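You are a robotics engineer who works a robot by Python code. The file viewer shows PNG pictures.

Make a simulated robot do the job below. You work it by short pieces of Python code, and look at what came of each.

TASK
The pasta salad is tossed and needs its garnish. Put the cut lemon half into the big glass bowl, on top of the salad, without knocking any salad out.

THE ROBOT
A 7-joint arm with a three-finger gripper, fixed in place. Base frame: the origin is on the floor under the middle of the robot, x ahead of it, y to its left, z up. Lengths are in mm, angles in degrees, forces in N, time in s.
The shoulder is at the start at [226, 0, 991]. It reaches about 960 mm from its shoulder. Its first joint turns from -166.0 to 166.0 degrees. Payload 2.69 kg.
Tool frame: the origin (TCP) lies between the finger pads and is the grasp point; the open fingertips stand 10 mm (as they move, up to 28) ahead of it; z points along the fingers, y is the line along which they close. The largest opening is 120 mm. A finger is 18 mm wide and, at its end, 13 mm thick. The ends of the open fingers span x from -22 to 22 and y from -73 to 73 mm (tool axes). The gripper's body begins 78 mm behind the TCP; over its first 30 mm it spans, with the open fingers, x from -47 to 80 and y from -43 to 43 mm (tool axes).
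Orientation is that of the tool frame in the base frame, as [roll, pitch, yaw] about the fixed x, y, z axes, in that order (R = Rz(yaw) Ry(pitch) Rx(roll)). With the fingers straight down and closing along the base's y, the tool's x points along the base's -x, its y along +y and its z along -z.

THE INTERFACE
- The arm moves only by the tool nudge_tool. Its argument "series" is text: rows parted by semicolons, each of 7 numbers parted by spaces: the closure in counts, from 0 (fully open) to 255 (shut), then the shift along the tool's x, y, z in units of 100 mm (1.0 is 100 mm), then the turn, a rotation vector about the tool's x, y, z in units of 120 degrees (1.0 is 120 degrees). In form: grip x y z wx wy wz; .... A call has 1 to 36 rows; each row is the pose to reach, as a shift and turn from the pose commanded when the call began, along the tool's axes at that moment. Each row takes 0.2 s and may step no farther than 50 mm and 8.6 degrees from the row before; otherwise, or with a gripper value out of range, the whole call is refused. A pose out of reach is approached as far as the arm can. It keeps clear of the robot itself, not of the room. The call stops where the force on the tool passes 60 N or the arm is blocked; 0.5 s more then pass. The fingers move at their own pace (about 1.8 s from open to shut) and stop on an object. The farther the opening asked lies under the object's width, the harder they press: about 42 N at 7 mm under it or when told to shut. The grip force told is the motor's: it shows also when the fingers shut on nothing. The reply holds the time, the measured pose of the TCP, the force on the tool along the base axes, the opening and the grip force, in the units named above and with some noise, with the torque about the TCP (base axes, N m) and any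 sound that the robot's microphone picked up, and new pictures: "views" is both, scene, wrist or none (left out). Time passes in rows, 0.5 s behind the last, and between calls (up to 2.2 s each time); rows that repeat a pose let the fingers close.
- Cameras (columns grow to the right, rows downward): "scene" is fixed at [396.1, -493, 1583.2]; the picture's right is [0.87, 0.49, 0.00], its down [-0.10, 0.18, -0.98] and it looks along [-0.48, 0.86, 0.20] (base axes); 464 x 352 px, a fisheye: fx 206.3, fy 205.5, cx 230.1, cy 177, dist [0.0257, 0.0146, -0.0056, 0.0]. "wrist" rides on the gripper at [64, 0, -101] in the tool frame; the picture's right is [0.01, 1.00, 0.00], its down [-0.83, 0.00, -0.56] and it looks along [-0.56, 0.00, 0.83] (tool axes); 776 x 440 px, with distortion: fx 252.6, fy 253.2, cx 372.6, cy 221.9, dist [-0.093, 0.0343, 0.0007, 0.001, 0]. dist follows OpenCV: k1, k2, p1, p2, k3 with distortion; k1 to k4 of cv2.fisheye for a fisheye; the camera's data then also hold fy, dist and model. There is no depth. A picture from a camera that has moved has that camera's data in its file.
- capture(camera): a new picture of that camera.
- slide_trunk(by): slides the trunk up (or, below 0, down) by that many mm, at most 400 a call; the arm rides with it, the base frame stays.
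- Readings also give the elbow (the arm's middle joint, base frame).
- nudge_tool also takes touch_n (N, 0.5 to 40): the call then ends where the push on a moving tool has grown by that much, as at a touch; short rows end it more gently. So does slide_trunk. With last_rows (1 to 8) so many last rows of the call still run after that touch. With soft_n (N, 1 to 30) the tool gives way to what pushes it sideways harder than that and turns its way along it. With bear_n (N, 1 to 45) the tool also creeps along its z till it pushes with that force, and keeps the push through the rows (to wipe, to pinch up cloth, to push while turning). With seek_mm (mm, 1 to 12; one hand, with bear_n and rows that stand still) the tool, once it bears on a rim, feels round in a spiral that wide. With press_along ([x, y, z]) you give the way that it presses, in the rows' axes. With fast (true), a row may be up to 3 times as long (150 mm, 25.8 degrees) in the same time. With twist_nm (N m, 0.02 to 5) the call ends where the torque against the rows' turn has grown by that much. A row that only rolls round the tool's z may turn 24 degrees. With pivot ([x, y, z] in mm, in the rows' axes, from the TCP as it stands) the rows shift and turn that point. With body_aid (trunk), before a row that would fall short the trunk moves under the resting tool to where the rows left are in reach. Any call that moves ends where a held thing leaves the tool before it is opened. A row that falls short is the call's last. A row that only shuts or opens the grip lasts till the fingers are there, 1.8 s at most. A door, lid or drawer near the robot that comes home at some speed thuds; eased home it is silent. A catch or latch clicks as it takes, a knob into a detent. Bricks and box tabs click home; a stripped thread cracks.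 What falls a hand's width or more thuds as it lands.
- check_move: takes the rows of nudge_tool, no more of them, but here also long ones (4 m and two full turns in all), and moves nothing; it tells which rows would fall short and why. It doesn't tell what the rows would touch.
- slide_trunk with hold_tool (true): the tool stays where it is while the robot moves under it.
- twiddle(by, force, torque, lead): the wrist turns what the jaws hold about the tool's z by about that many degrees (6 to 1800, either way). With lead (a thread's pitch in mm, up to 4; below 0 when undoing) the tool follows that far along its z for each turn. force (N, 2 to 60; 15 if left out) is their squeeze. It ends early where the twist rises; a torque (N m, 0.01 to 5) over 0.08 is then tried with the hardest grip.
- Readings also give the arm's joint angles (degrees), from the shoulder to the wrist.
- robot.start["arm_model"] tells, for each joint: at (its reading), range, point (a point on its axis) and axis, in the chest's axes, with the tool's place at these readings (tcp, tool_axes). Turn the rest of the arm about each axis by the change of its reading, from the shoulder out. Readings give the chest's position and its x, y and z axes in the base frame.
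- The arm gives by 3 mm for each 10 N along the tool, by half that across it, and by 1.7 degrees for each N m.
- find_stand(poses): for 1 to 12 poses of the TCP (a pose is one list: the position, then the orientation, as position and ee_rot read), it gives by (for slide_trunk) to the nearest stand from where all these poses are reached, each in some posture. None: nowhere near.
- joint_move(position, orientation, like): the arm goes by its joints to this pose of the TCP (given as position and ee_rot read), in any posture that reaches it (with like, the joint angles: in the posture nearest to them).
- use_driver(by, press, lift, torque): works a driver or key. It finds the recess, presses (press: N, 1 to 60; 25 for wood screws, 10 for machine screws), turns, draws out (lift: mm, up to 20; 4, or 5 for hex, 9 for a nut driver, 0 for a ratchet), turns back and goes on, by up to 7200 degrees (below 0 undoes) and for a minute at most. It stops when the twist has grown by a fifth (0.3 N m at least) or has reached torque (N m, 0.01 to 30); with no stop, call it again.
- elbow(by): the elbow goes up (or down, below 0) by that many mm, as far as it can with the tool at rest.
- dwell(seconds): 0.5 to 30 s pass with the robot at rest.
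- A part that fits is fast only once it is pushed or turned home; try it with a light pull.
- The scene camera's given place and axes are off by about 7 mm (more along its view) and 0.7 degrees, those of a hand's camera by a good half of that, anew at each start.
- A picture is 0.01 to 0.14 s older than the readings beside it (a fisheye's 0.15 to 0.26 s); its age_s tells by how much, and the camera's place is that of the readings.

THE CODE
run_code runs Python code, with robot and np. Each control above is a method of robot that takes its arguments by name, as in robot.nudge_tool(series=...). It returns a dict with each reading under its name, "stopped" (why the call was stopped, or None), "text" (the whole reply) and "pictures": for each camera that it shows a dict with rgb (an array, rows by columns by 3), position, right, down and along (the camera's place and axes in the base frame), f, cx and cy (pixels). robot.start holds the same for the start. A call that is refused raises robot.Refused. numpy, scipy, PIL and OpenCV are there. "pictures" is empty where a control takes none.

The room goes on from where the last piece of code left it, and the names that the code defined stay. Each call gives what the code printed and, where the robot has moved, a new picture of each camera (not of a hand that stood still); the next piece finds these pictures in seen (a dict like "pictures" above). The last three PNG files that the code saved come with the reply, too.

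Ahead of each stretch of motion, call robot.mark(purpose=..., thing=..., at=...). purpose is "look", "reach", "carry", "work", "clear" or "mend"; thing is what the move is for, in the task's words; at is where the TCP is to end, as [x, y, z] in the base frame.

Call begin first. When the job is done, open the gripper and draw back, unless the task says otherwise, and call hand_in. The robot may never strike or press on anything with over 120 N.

Request:
begin()

```text
The code runs in /workdir/runs/start0.
time_s: 0.0
position: [617.6, 90.0, 1102.2]
ee_rot: [180.0, 0.0, 180.0]
force: [0.4, 0.5, -0.5]
moment: [0.02, 0.01, 0.0]
finger_gap: 119.9
finger_force: 0.1
joint angles: [44.3, 117.1, -58.1, 96.8, -56.1, 114.3, -112.1]
elbow: [470.9, -193.6, 1170.7]
trunk travel left (down, up): [-568.0, 45.0]
chest position: [126.8, 0.4, 990.5]
chest axes: [[1.0, 0.0, 0.0], [0.0, 1.0, 0.0], [0.0, 0.0, 1.0]]
at 0 s; pictures: scene, wrist
```

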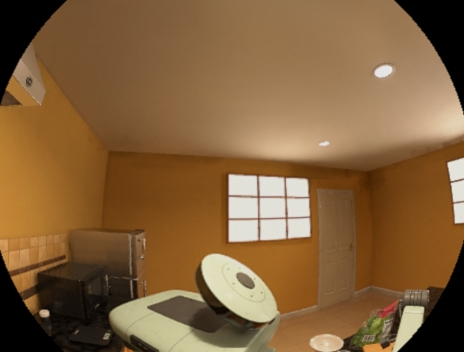

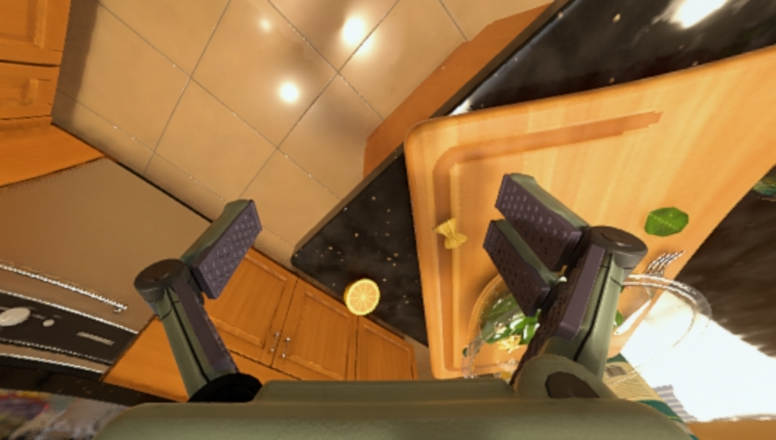

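```python
from PIL import Image
import cv2
s=robot.start
print({k:v for k,v in s.items() if k not in('pictures','text')})
for n,p in s['pictures'].items():
    print(n,{k:v for k,v in p.items() if k!='rgb'})
    im=Image.fromarray(p['rgb']); im.resize((im.width*2,im.height*2),Image.LANCZOS).save(n+'0.png')
```

```text
{'stopped': None, 'time_s': 0.0, 'position': [617.6, 90.0, 1102.2], 'ee_rot': [180.0, 0.0, 180.0], 'force': [0.4, 0.5, -0.5], 'moment': [0.02, 0.01, 0.0], 'finger_gap': 119.9, 'finger_force': 0.1, 'joint angles': [44.3, 117.1, -58.1, 96.8, -56.1, 114.3, -112.1], 'elbow': [470.9, -193.6, 1170.7], 'trunk travel left (down, up)': [-568.0, 45.0], 'chest position': [126.8, 0.4, 990.5], 'chest axes': [[1.0, 0.0, 0.0], [0.0, 1.0, 0.0], [0.0, 0.0, 1.0]], 'arm_model': {'at': [44.28, 117.13, -58.15, 96.8, -56.09, 114.32, -112.1], 'range': [[-164.0, 164.0], [-66.0, 124.0], [-147.0, 147.0], [2.0, 147.0], [-164.0, 164.0], [-115.0, 115.0], [-172.0, 172.0]], 'point': [[100.0, 0.0, 100.0], [100.0, 0.0, 0.0], [168.8, -67.1, 49.3], [344.2, -196.3, 180.7], [407.7, -117.6, 246.2], [491.5, 89.1, 347.2], [491.6, 89.1, 277.2]], 'axis': [[0.0, 0.0, -1.0], [-0.6981, -0.716, 0.0], [0.6372, -0.6213, 0.456], [-0.6458, -0.1074, 0.7559], [0.3423, 0.8442, 0.4124], [-0.9267, 0.3758, -0.0002], [0.0004, 0.0006, -1.0]], 'slides': [False, False, False, False, False, False, False], 'tcp': [491.6, 89.2, 111.8], 'tool_axes': [[-1.0, -0.0005, -0.0004], [-0.0005, 1.0, 0.0006], [0.0004, 0.0006, -1.0]]}}
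scene {'position': array([ 396.1, -493. , 1583.2]), 'right': array([0.873 , 0.4877, 0.    ]), 'down': array([-0.0983,  0.1759, -0.9795]), 'along': array([-0.4777,  0.8551,  0.2015]), 'f': 206.3, 'cx': 230.1, 'cy': 177.0, 'fy': 205.5, 'dist': array([ 0.0257,  0.0146, -0.0056,  0.    ]), 'model': 'fisheye', 'age_s': 0.163}
wrist {'position': array([ 552.8,   88.5, 1204. ]), 'right': array([-3.9e-03,  1.0e+00,  4.0e-04]), 'down': array([0.8308, 0.003 , 0.5566]), 'along': array([ 0.5566,  0.0026, -0.8308]), 'f': 252.6, 'cx': 372.6, 'cy': 221.9, 'fy': 253.2, 'dist': array([-0.093 ,  0.0343,  0.0007,  0.001 ,  0.    ]), 'model': 'radial', 'age_s': 0.102}
at 0 s; pictures: scene0.png, wrist0.png
```

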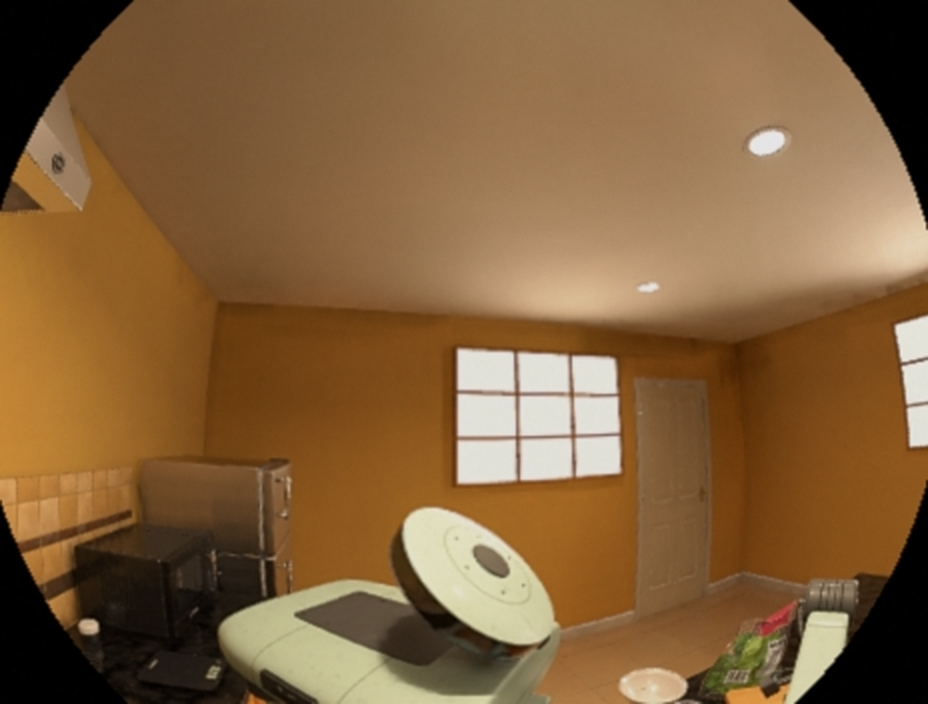

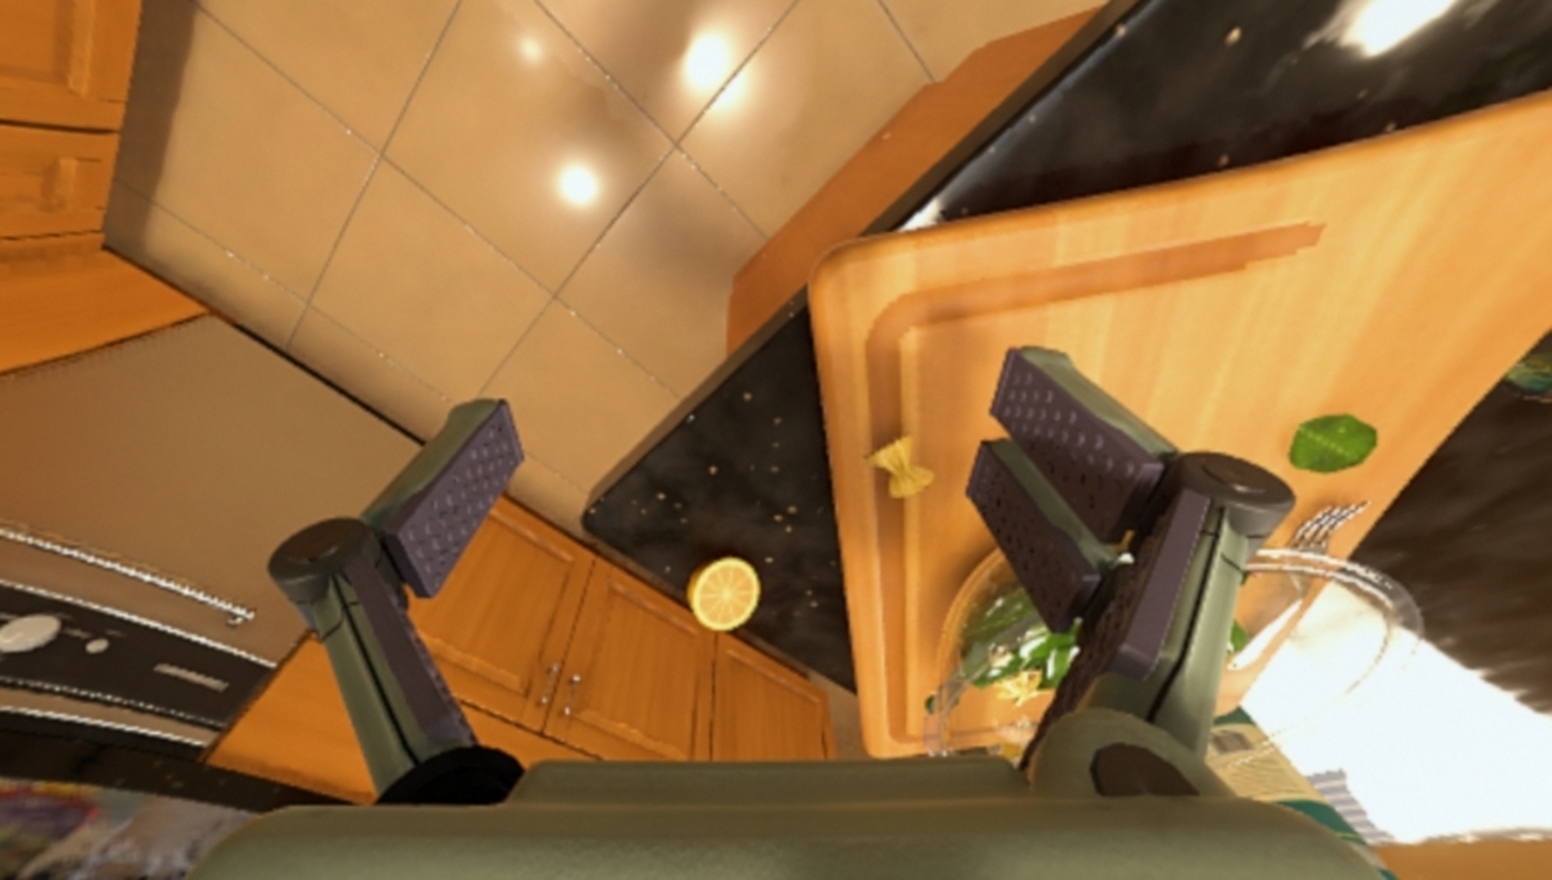

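```python
from scipy.spatial.transform import Rotation as Rot
def Kof(p): return np.array([[p['f'],0,p['cx']],[0,p['fy'],p['cy']],[0,0,1.]])
def ray(p,uv):
    uv=np.array(uv,float).reshape(-1,1,2)
    if p['model']=='fisheye': n=cv2.fisheye.undistortPoints(uv,Kof(p),np.array(p['dist'])).reshape(-1,2)
    else: n=cv2.undistortPointsIter(uv,Kof(p),np.array(p['dist']),None,None,(3,100,1e-9)).reshape(-1,2)
    d=n[:,:1]*p['right']+n[:,1:]*p['down']+p['along']
    return d/np.linalg.norm(d,axis=1,keepdims=True)
def onz(p,uv,z):
    d=ray(p,uv); return p['position']+d*((z-p['position'][2])/d[:,2:])
def proj(p,X):
    X=np.array(X,float).reshape(-1,3)-p['position']
    c=np.stack([X@p['right'],X@p['down'],X@p['along']],1)
    if p['model']=='fisheye': return cv2.fisheye.projectPoints(c.reshape(-1,1,3),np.zeros(3),np.zeros(3),Kof(p),np.array(p['dist']))[0].reshape(-1,2)
    return cv2.projectPoints(c,np.zeros(3),np.zeros(3),Kof(p),np.array(p['dist']))[0].reshape(-1,2)
def tri(obs):
    A=np.zeros((3,3));b=np.zeros(3)
    for p,uv in obs:
        d=ray(p,uv)[0];M=np.eye(3)-np.outer(d,d);A+=M;b+=M@p['position']
    X=np.linalg.solve(A,b)
    return X,[np.round(proj(p,X)[0]-uv,1) for p,uv in obs]
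def crop(p,box,sc,name):
    im=Image.fromarray(p['rgb']).crop(box); im.resize((im.width*sc,im.height*sc),Image.BICUBIC).save(name)
np.set_printoptions(suppress=True,precision=2)
w0=s['pictures']['wrist']
for z in (880,900,920,940,960):
    print(z,onz(w0,[(362,297),(344,297),(380,297),(292,260),(450,233),(464,375),(710,310),(600,272)],z)[:,:2].round().tolist())
crop(w0,(320,255,410,335),10,'a.png');crop(w0,(440,230,776,440),4,'b.png')
crop(s['pictures']['scene'],(290,270,464,352),8,'c.png')
```

```text
880 [[945.0, 70.0], [946.0, 34.0], [945.0, 105.0], [850.0, -50.0], [791.0, 214.0], [1279.0, 345.0], [992.0, 808.0], [882.0, 522.0]]
900 [[921.0, 71.0], [921.0, 38.0], [921.0, 104.0], [832.0, -42.0], [776.0, 206.0], [1234.0, 329.0], [965.0, 763.0], [862.0, 495.0]]
920 [[897.0, 72.0], [897.0, 41.0], [897.0, 103.0], [813.0, -33.0], [761.0, 198.0], [1189.0, 313.0], [937.0, 719.0], [842.0, 468.0]]
940 [[873.0, 73.0], [873.0, 44.0], [873.0, 102.0], [795.0, -25.0], [747.0, 191.0], [1144.0, 297.0], [910.0, 675.0], [821.0, 442.0]]
960 [[848.0, 74.0], [849.0, 48.0], [848.0, 101.0], [777.0, -16.0], [732.0, 183.0], [1099.0, 281.0], [883.0, 630.0], [801.0, 415.0]]
at 0 s; pictures: a.png, b.png, c.png
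```

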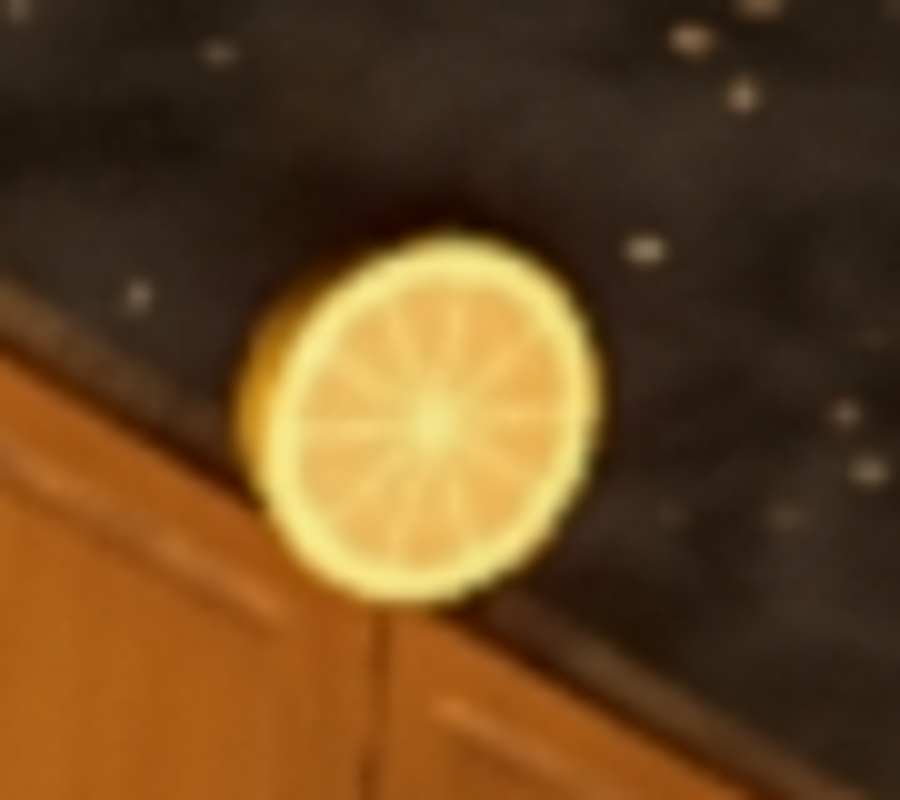

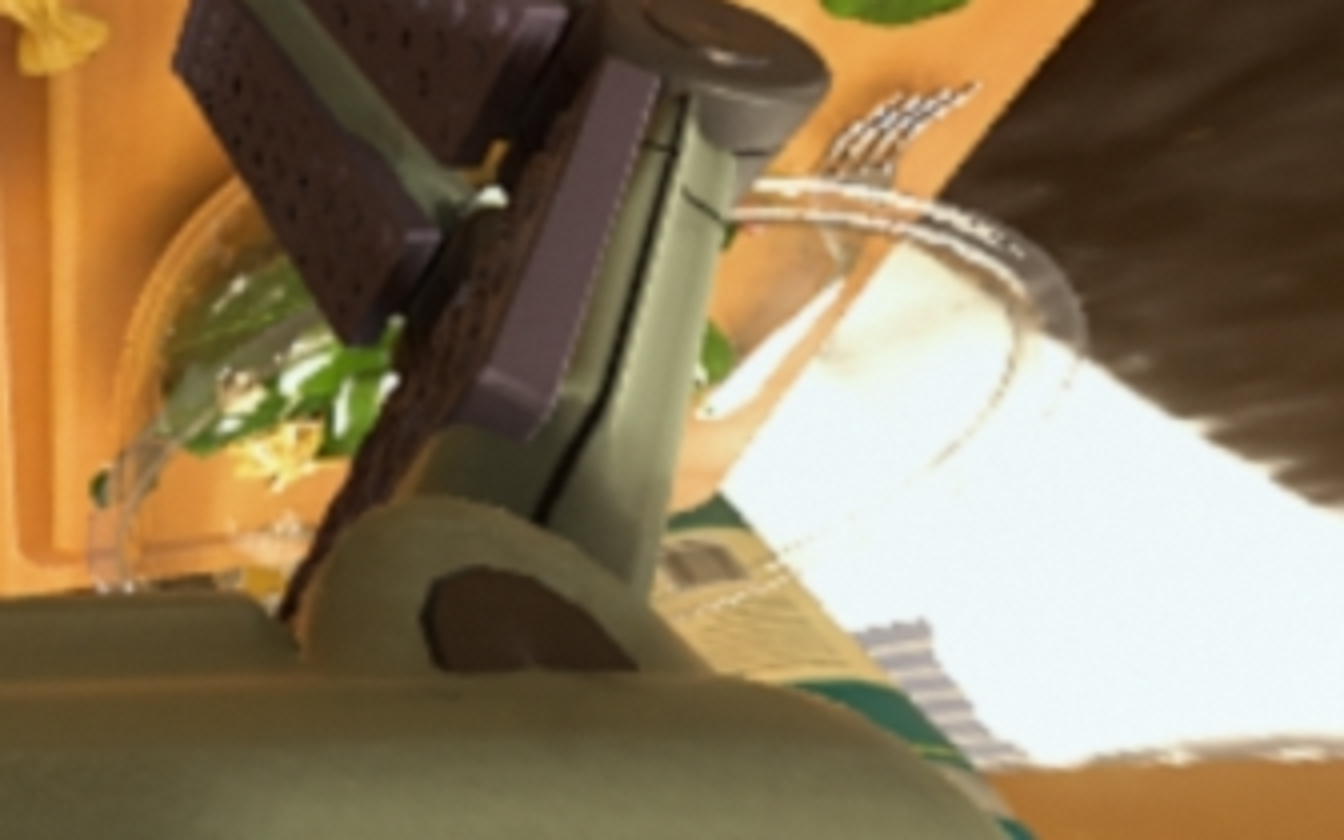

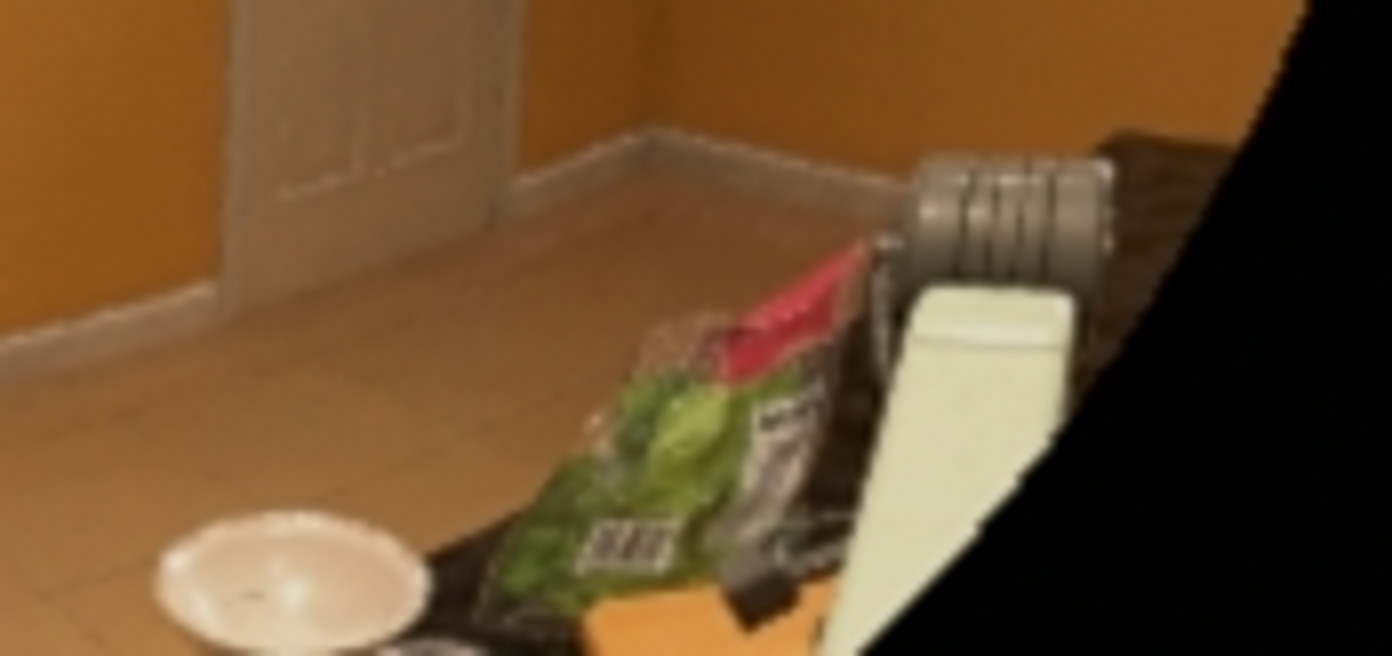

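```python
def Rm(e): return Rot.from_euler('xyz',e,degrees=True)
cmd={'p':np.array(s['position']),'R':Rm(s['ee_rot']),'g':0}
def rows_for(P,Rs,G):
    out=[]
    for p,R,g in zip(P,Rs,G):
        d=cmd['R'].inv().apply(np.array(p)-cmd['p'])/100
        w=(cmd['R'].inv()*R).as_rotvec(degrees=True)/120
        out.append('%d %.4f %.4f %.4f %.5f %.5f %.5f'%(round(g),*d,*w))
    return '; '.join(out)
def path(p,R=None,g=None,n=8,via=None):
    p=np.array(p,float);R=cmd['R'] if R is None else R;g=cmd['g'] if g is None else g
    t=np.arange(1,n+1)/n; u=0.5-0.5*np.cos(np.pi*t)
    C=[cmd['p']]+[np.array(v,float) for v in (via or [])]+[p]
    from math import comb
    k=len(C)-1
    P=[sum(comb(k,i)*a**i*(1-a)**(k-i)*C[i] for i in range(k+1)) for a in u]
    w=(cmd['R'].inv()*R).as_rotvec()
    return P,[cmd['R']*Rot.from_rotvec(w*a) for a in u],[cmd['g']+(g-cmd['g'])*a for a in u]
def run(PRG,**kw):
    r=robot.nudge_tool(series=rows_for(*PRG),**kw)
    if r['stopped']: cmd.update(p=np.array(r['position']),R=Rm(r['ee_rot']),g=PRG[2][-1])
    else: cmd.update(p=np.array(PRG[0][-1]),R=PRG[1][-1],g=PRG[2][-1])
    print(r['text']);return r
def chk(PRG): print(robot.check_move(series=rows_for(*PRG))['text'])
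pa=path([735,72,1085],n=7)
chk(pa)
```

```text
every row is in reach
at 0 s; pictures: scene, wrist
```

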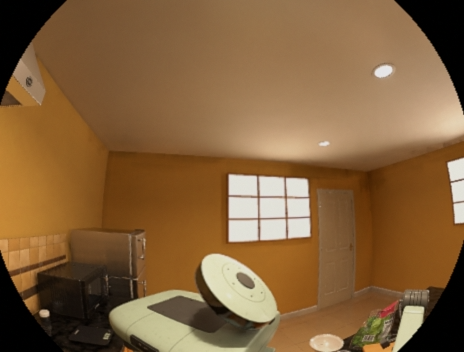

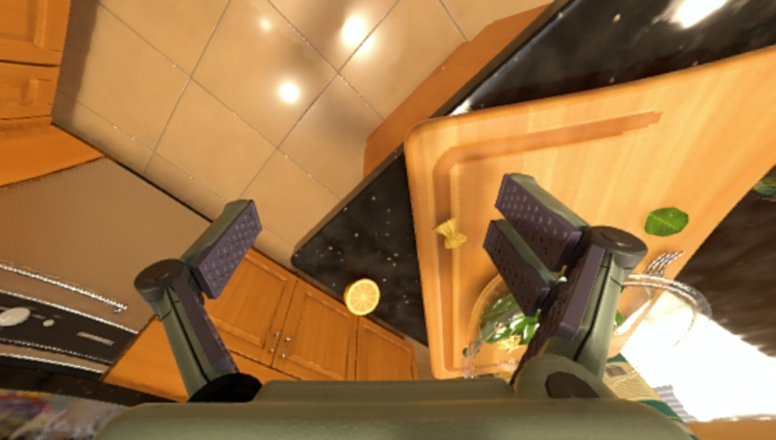

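```python
robot.mark(purpose='reach',thing='cut lemon half',at=[735,72,1085])
r=run(path([735,72,1085],g=40,n=7),views='wrist')
w1=robot.capture(camera='wrist')['pictures']['wrist']
crop(w1,(0,0,776,440),2,'a.png')
```

```text
time_s: 1.9
position: [737.3, 71.1, 1084.3]
ee_rot: [180.0, 0.1, 180.0]
force: [-0.3, -0.2, 0.0]
moment: [0.01, 0.01, -0.05]
finger_gap: 102.5
finger_force: 0.1
joint angles: [34.6, 114.8, -68.2, 75.9, -69.0, 115.4, -129.1]
elbow: [508.2, -155.3, 1152.4]
joints allow a turn about the tool's z of: [300.0, -40.0]
trunk travel left (down, up): [-568.0, 45.0]
chest position: [126.8, 0.4, 990.5]
chest axes: [[1.0, 0.0, 0.0], [0.0, 1.0, 0.0], [0.0, 0.0, 1.0]]
at 2 s; pictures: scene, wrist, a.png
```

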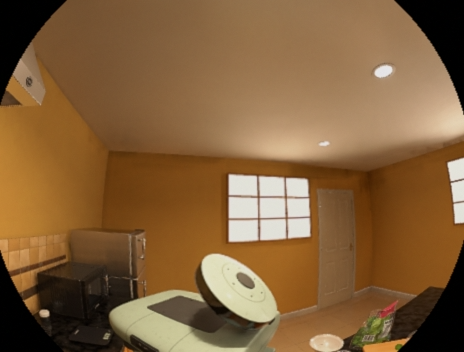

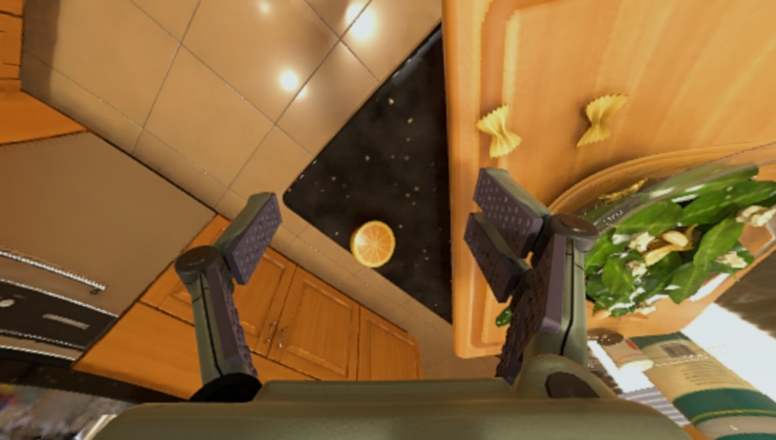

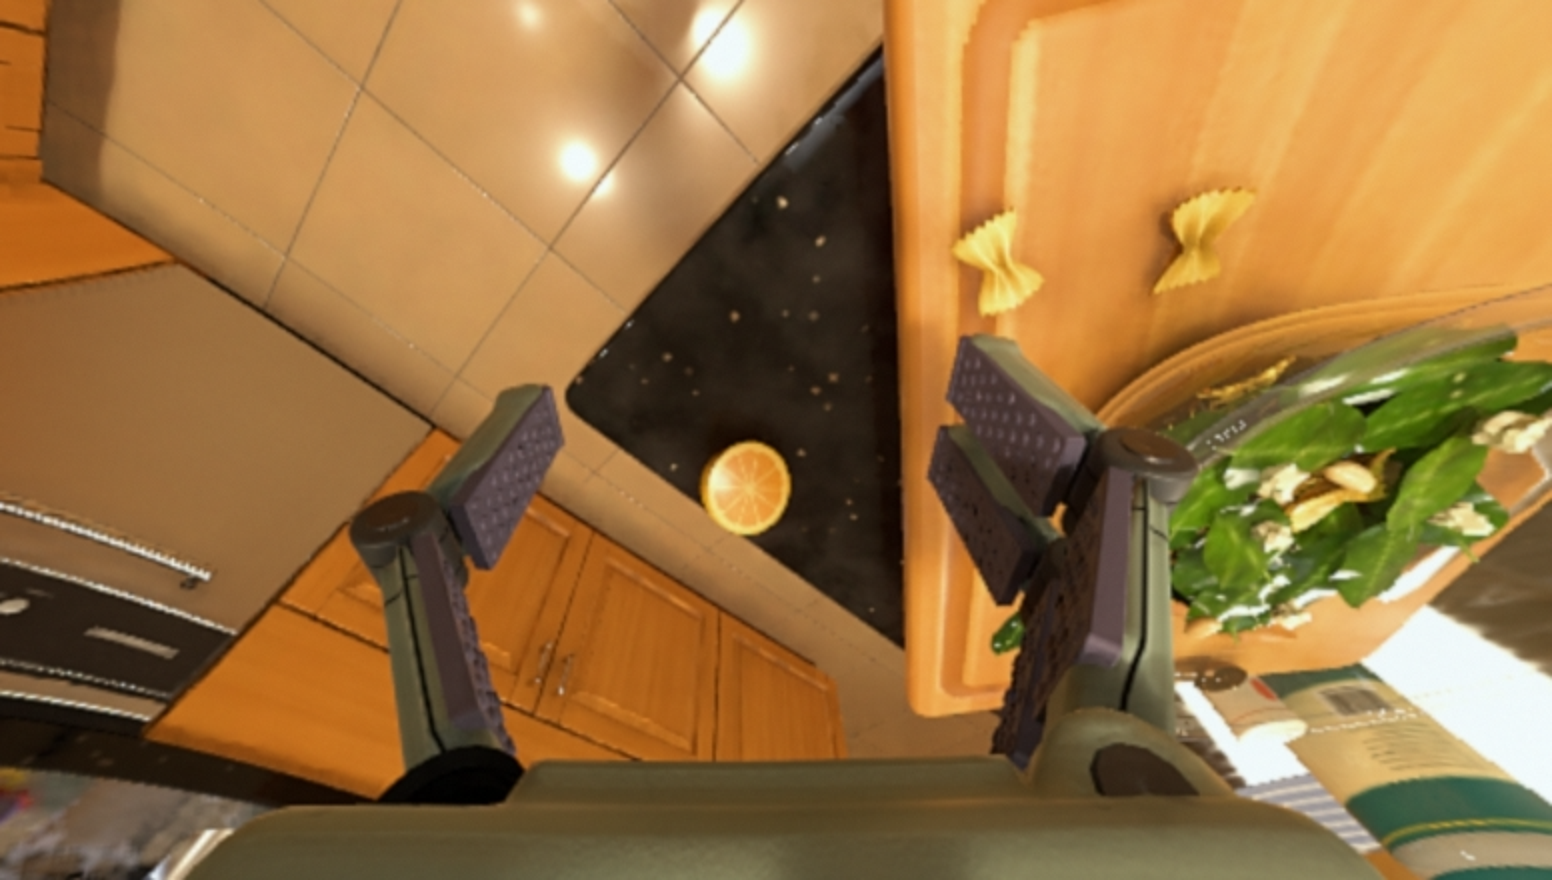

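```python
print({k:v for k,v in w1.items() if k!='rgb'})
for n,a,b in [('lemon',(362.8,297),(374,243.5)),('speck',(356,234.5),(367,158)),('speck2',(373,198),(390.5,101)),('speck3',(393.7,264),(413.5,203)),('speck4',(384,279.4),(400,226)),('corner',(291,259),(283,198)),('farf',(449,233),(499,132)),('boardc',(433,378),(456,357)),('leaf',(464,352),(498,320))]:
    print(n,*tri([(w0,a),(w1,b)]))
crop(w1,(330,200,420,290),10,'a.png');crop(w1,(440,120,776,440),4,'b.png')
```

```text
{'position': array([ 672.4,   71.7, 1185.8]), 'right': array([-0.01,  1.  , -0.  ]), 'down': array([0.83, 0.01, 0.56]), 'along': array([ 0.56,  0.  , -0.83]), 'f': 252.6, 'cx': 372.6, 'cy': 221.9, 'fy': 253.2, 'dist': array([-0.09,  0.03,  0.  ,  0.  ,  0.  ]), 'model': 'radial', 'age_s': 0.107}
lemon [863.54  74.56 947.49] [array([-0.1, -0. ]), array([0.1, 0. ])]
speck [769.55  65.71 913.02] [array([0.1, 0. ]), array([-0., -0.])]
speck2 [709.72  89.59 913.98] [array([-0.1, -0. ]), array([0.2, 0. ])]
speck3 [826.48 122.9  913.41] [array([0.2, 0. ]), array([-0.2, -0. ])]
speck4 [862.06 108.72 912.22] [array([0.1, 0. ]), array([-0.1, -0. ])]
corner [824.87 -41.38 905.1 ] [array([-0.3,  0.1]), array([ 0.4, -0. ])]
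farf [723.58 177.67 971.96] [array([0.5, 0.3]), array([-0.7, -0.3])]
boardc [1080.96  211.33  973.45] [array([0.3, 0.3]), array([-0.3, -0.4])]
leaf [976.54 249.29 976.44] [array([0.2, 0.2]), array([-0.2, -0.2])]
at 2 s; pictures: a.png, b.png
```

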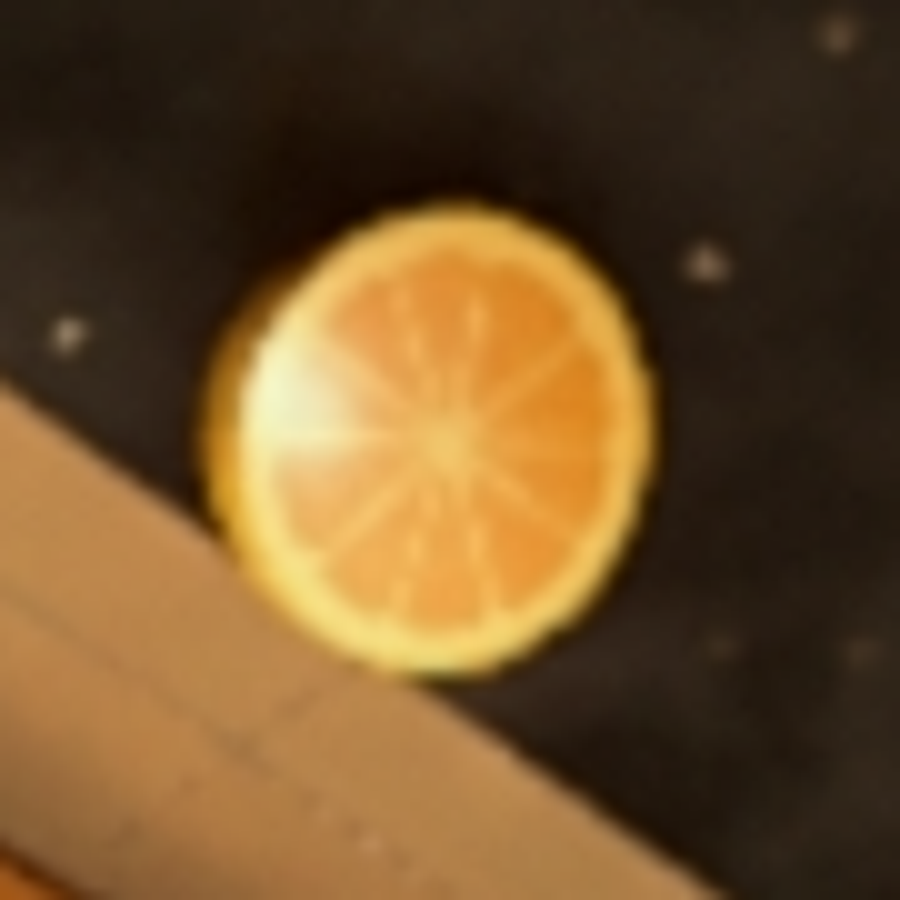

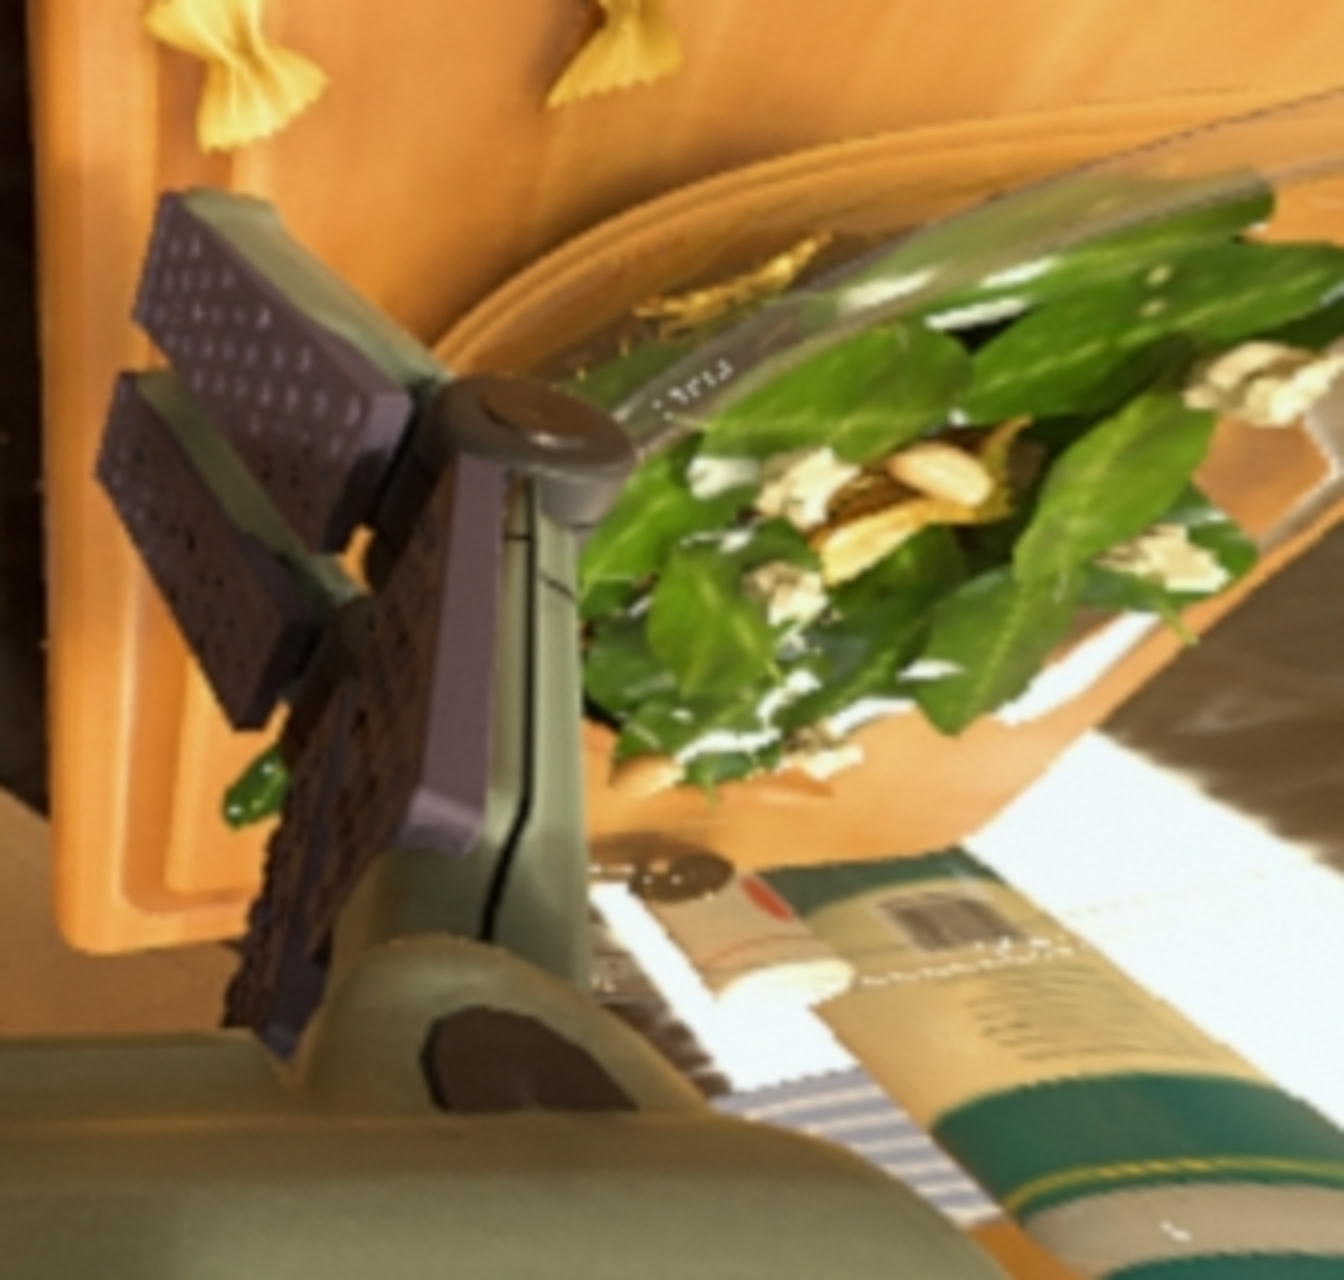

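```python
from scipy.optimize import least_squares
def cp(o,sc,pts): return np.array(o)+np.array(pts)/sc-0.5
L=[(w1,cp((330,200),10,[(455,202),(560,235),(630,320),(655,420),(630,540),(540,645),(430,678),(320,630),(255,530),(240,430),(280,310),(360,232)])),
   (w0,cp((320,255),10,[(450,235),(540,275),(600,390),(575,500),(500,578),(410,603),(320,570),(268,460),(290,355),(360,272)]))]
def circ(c,n,r,N=720):
    n=np.array(n,float);n/=np.linalg.norm(n);a=np.cross(n,[0,1,0]);a/=np.linalg.norm(a);b=np.cross(n,a)
    t=np.linspace(0,2*np.pi,N);return np.array(c)+r*(np.cos(t)[:,None]*a+np.sin(t)[:,None]*b)
def resc(c,n,r,L):
    n=np.array(n,float);n/=np.linalg.norm(n);o=[]
    for p,uv in L:
        d=ray(p,uv);X=p['position']+d*(((c-p['position'])@n)/(d@n))[:,None]
        o+=list(np.linalg.norm(X-c,axis=1)-r)
    return np.array(o)
for n0 in [(-.3,.5),(-.3,-.5),(-2,.5),(-2,-.5)]:
    f=least_squares(lambda x:resc(x[:3],[x[3],x[4],1],x[5],L),[863,75,947,*n0,28]);n=np.array([*f.x[3:5],1]);print(f.x,n/np.linalg.norm(n),f.cost)
Bo=[(w0,cp((440,230),4,[(92,560),(105,480),(760,178),(850,178),(960,205),(1050,260),(1085,330),(1050,410)])),(w1,cp((440,120),4,[(620,405),(800,290),(1000,195),(1200,125),(1330,92)]))]
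f=least_squares(lambda x:resc(x[:3],[0,0,1],x[3],Bo),[850,340,1070,120]);print('bowl',f.x,f.fun);bowl=f.x
print('board edge',onz(w1,[(443,20),(447,120),(451,220),(453,320)],965))
print('counter edge',onz(w1,[(290,207),(350,252),(450,322)],913))
def draw(p,curves,name,sc=2):
    im=cv2.resize(p['rgb'],None,fx=sc,fy=sc,interpolation=cv2.INTER_CUBIC)
    for X in curves:
        X=np.array(X).reshape(-1,3);X=X[(X-p['position'])@p['along']>10]
        if len(X)==0: continue
        for u in proj(p,X):
            if abs(u).max()<3000: cv2.circle(im,tuple(int(v) for v in (u+.5)*sc),1,(0,0,255),-1)
    Image.fromarray(im).save(name)
draw(w0,[circ(bowl[:3],[0,0,1],bowl[3],120)],'a.png');draw(w1,[circ(bowl[:3],[0,0,1],bowl[3],120)],'b.png')
```

```text
[864.05  75.74 946.61  -0.67   0.62  28.35] [-0.49  0.46  0.74] 1.109593475428449
[862.23  73.93 947.69  -1.24  -0.73  27.87] [-0.71 -0.42  0.57] 11.155311136514214
[864.05  75.74 946.61  -0.67   0.62  28.35] [-0.49  0.46  0.74] 1.1095934754290329
[862.23  73.93 947.69  -1.24  -0.73  27.87] [-0.71 -0.42  0.57] 11.155311135004844
bowl [ 818.12  308.56 1062.75  119.52] [-0.28  0.5  -0.24  0.68 -0.19 -0.53  0.18  0.13 -0.22 -0.3   0.09  0.33
 -0.15]
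board edge [[647.82 121.09 965.  ]
 [716.78 134.39 965.  ]
 [817.41 155.13 965.  ]
 [991.76 191.07 965.  ]]
counter edge [[ 833.51  -32.04  913.  ]
 [ 906.82   40.95  913.  ]
 [1072.93  214.82  913.  ]]
at 2 s; pictures: a.png, b.png
```

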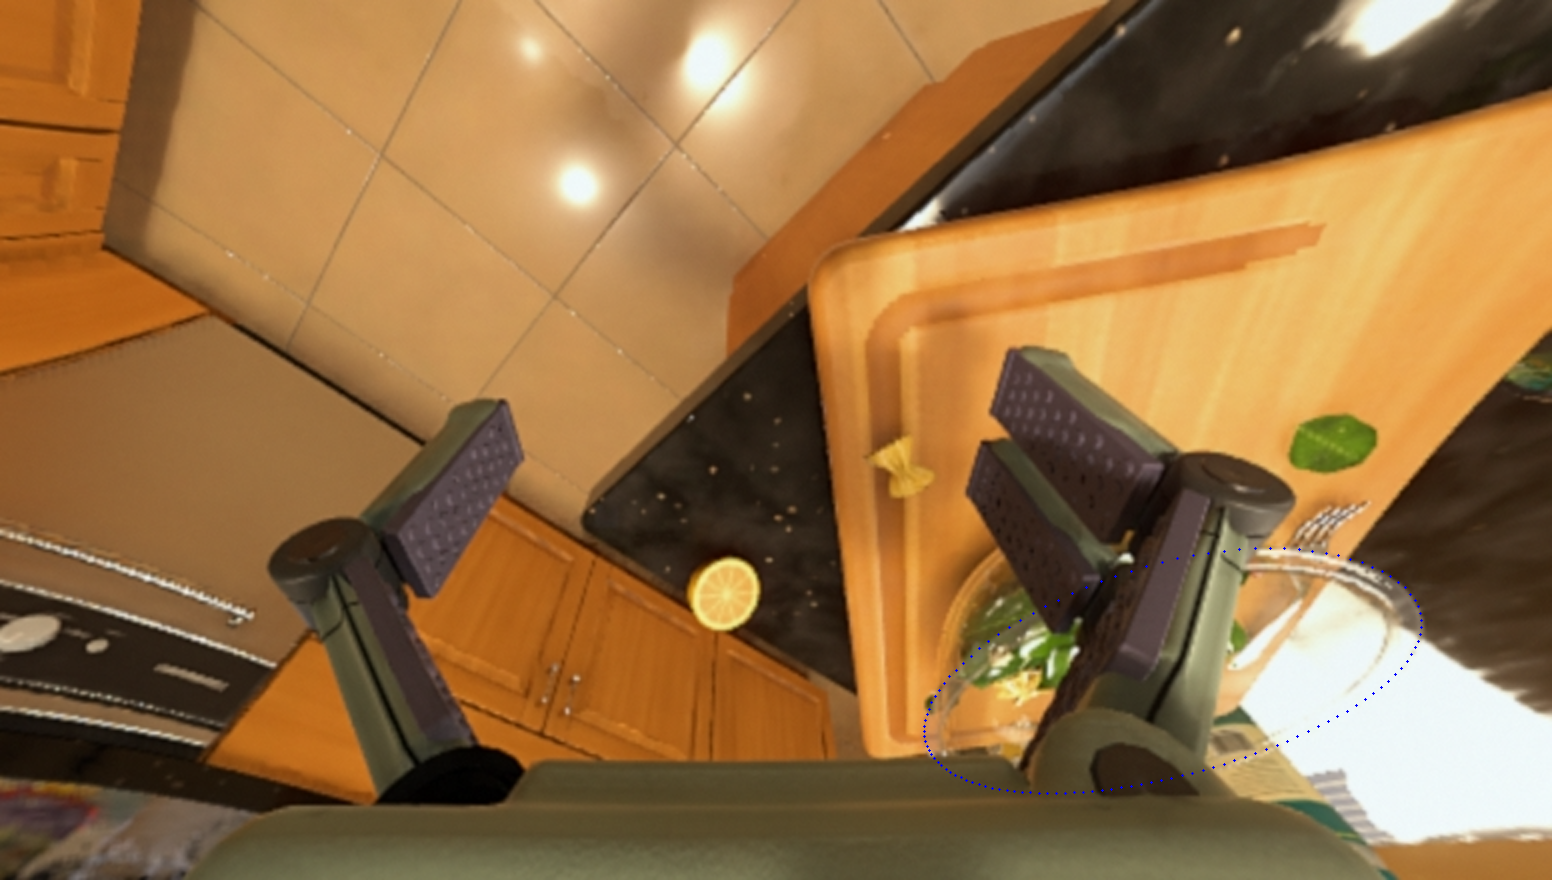

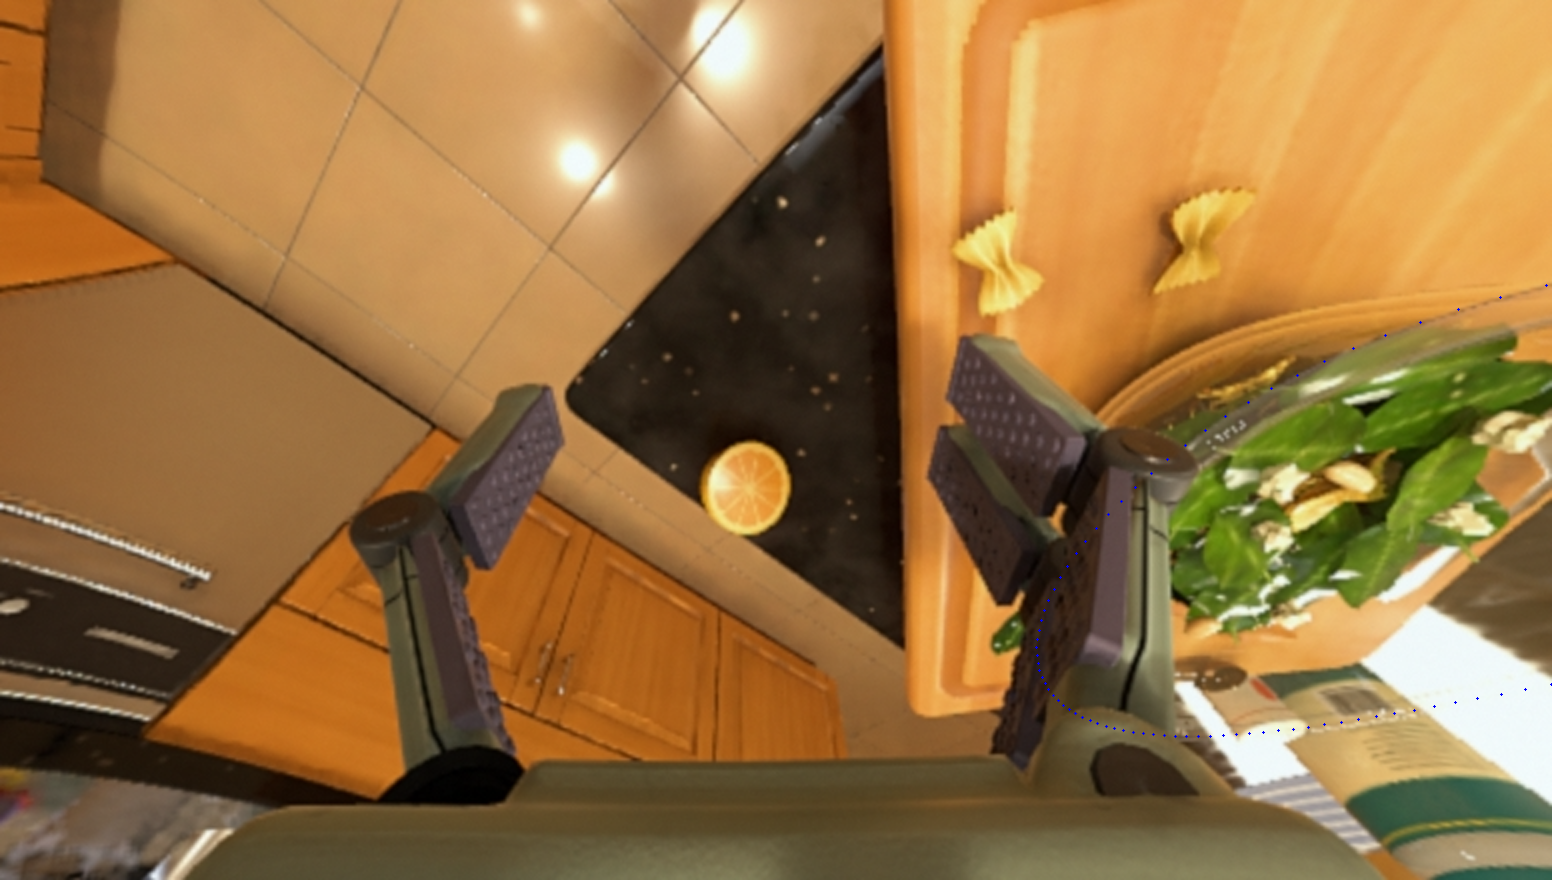

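```python
# finger pad geometry in tool axes
def totool(r_pos,r_rot,X): return Rm(r_rot).inv().apply(X-np.array(r_pos))
for p,pos,rot,gap,uv in [(w0,s['position'],s['ee_rot'],120,[(252,200),(261,229),(200,272),(214,298)]),(w1,r['position'],r['ee_rot'],102.5,[(275,193),(281,221),(231,253),(245,283)])]:
    o=totool(pos,rot,p['position']);d=Rm(rot).inv().apply(ray(p,uv));print(o+d*((-gap/2-o[1])/d[:,1:2]))
Rg=Rot.from_euler('z',-43,degrees=True)*Rm([180,0,180])
print(Rg.as_matrix(),Rg.as_euler('xyz',degrees=True))
chk(path([862,75,1015],Rg,n=10));chk(path([864,75,950],Rg,n=10))
def lean(a,dirxy=(0.85,0.52)):
    d=np.array([*dirxy,0.]);d/=np.linalg.norm(d);return Rot.from_rotvec(np.cross([0,0,-1],d)*a,degrees=True)
for p,a in [([855,80,1040],5),([845,100,1125],15),([815,300,1125],18),([815,305,1030],15)]:
    print(p,a);chk(path(p,lean(a)*Rg,n=12))
```

```text
[[  6.44 -60.     4.15]
 [-11.26 -60.     4.74]
 [  4.65 -60.   -42.83]
 [ -8.77 -60.   -42.79]]
[[  3.43 -51.25  17.25]
 [-14.2  -51.25  16.84]
 [  4.72 -51.25 -32.94]
 [-12.25 -51.25 -31.91]]
[[-0.73  0.68  0.  ]
 [ 0.68  0.73  0.  ]
 [ 0.    0.   -1.  ]] [180.   0. 137.]
every row is in reach
every row is in reach
[855, 80, 1040] 5
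every row is in reach
[845, 100, 1125] 15
every row is in reach
[815, 300, 1125] 18
every row is in reach
[815, 305, 1030] 15
every row is in reach
at 2 s; pictures: scene, wrist
```

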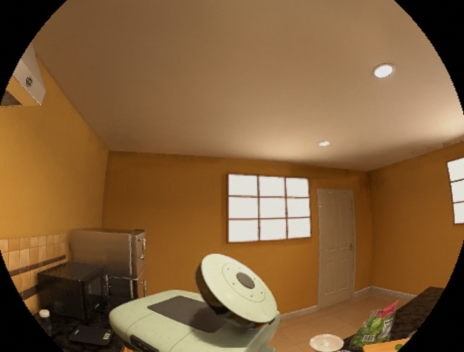

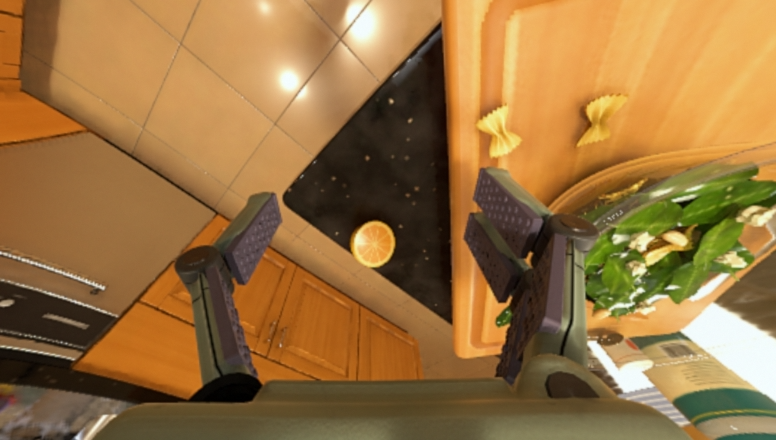

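```python
robot.mark(purpose='reach',thing='cut lemon half',at=[862,73,1015])
r=run(path([862,73,1015],Rg,g=78,n=10,via=[[835,70,1070]]))
w2=robot.capture(camera='wrist')['pictures']['wrist']
lem=np.array([864.05,75.74,946.61]);ln=np.array([-.67,.62,1])
draw(w2,[circ(lem,ln,28.35,60),circ(bowl[:3],[0,0,1],bowl[3],120)],'a.png')
```

```text
time_s: 4.6
position: [863.1, 72.4, 1015.4]
ee_rot: [-179.9, 0.0, 136.8]
force: [0.3, 0.1, 0.4]
moment: [0.01, 0.01, 0.0]
finger_gap: 83.5
finger_force: 0.0
joint angles: [17.8, 111.2, -83.2, 45.3, -79.1, 109.5, -106.3]
elbow: [555.5, -68.0, 1123.1]
joints allow a turn about the tool's z of: [280.0, -60.0]
trunk travel left (down, up): [-568.0, 45.0]
chest position: [126.8, 0.4, 990.5]
chest axes: [[1.0, 0.0, 0.0], [0.0, 1.0, 0.0], [0.0, 0.0, 1.0]]
at 5 s; pictures: scene, wrist, a.png
```

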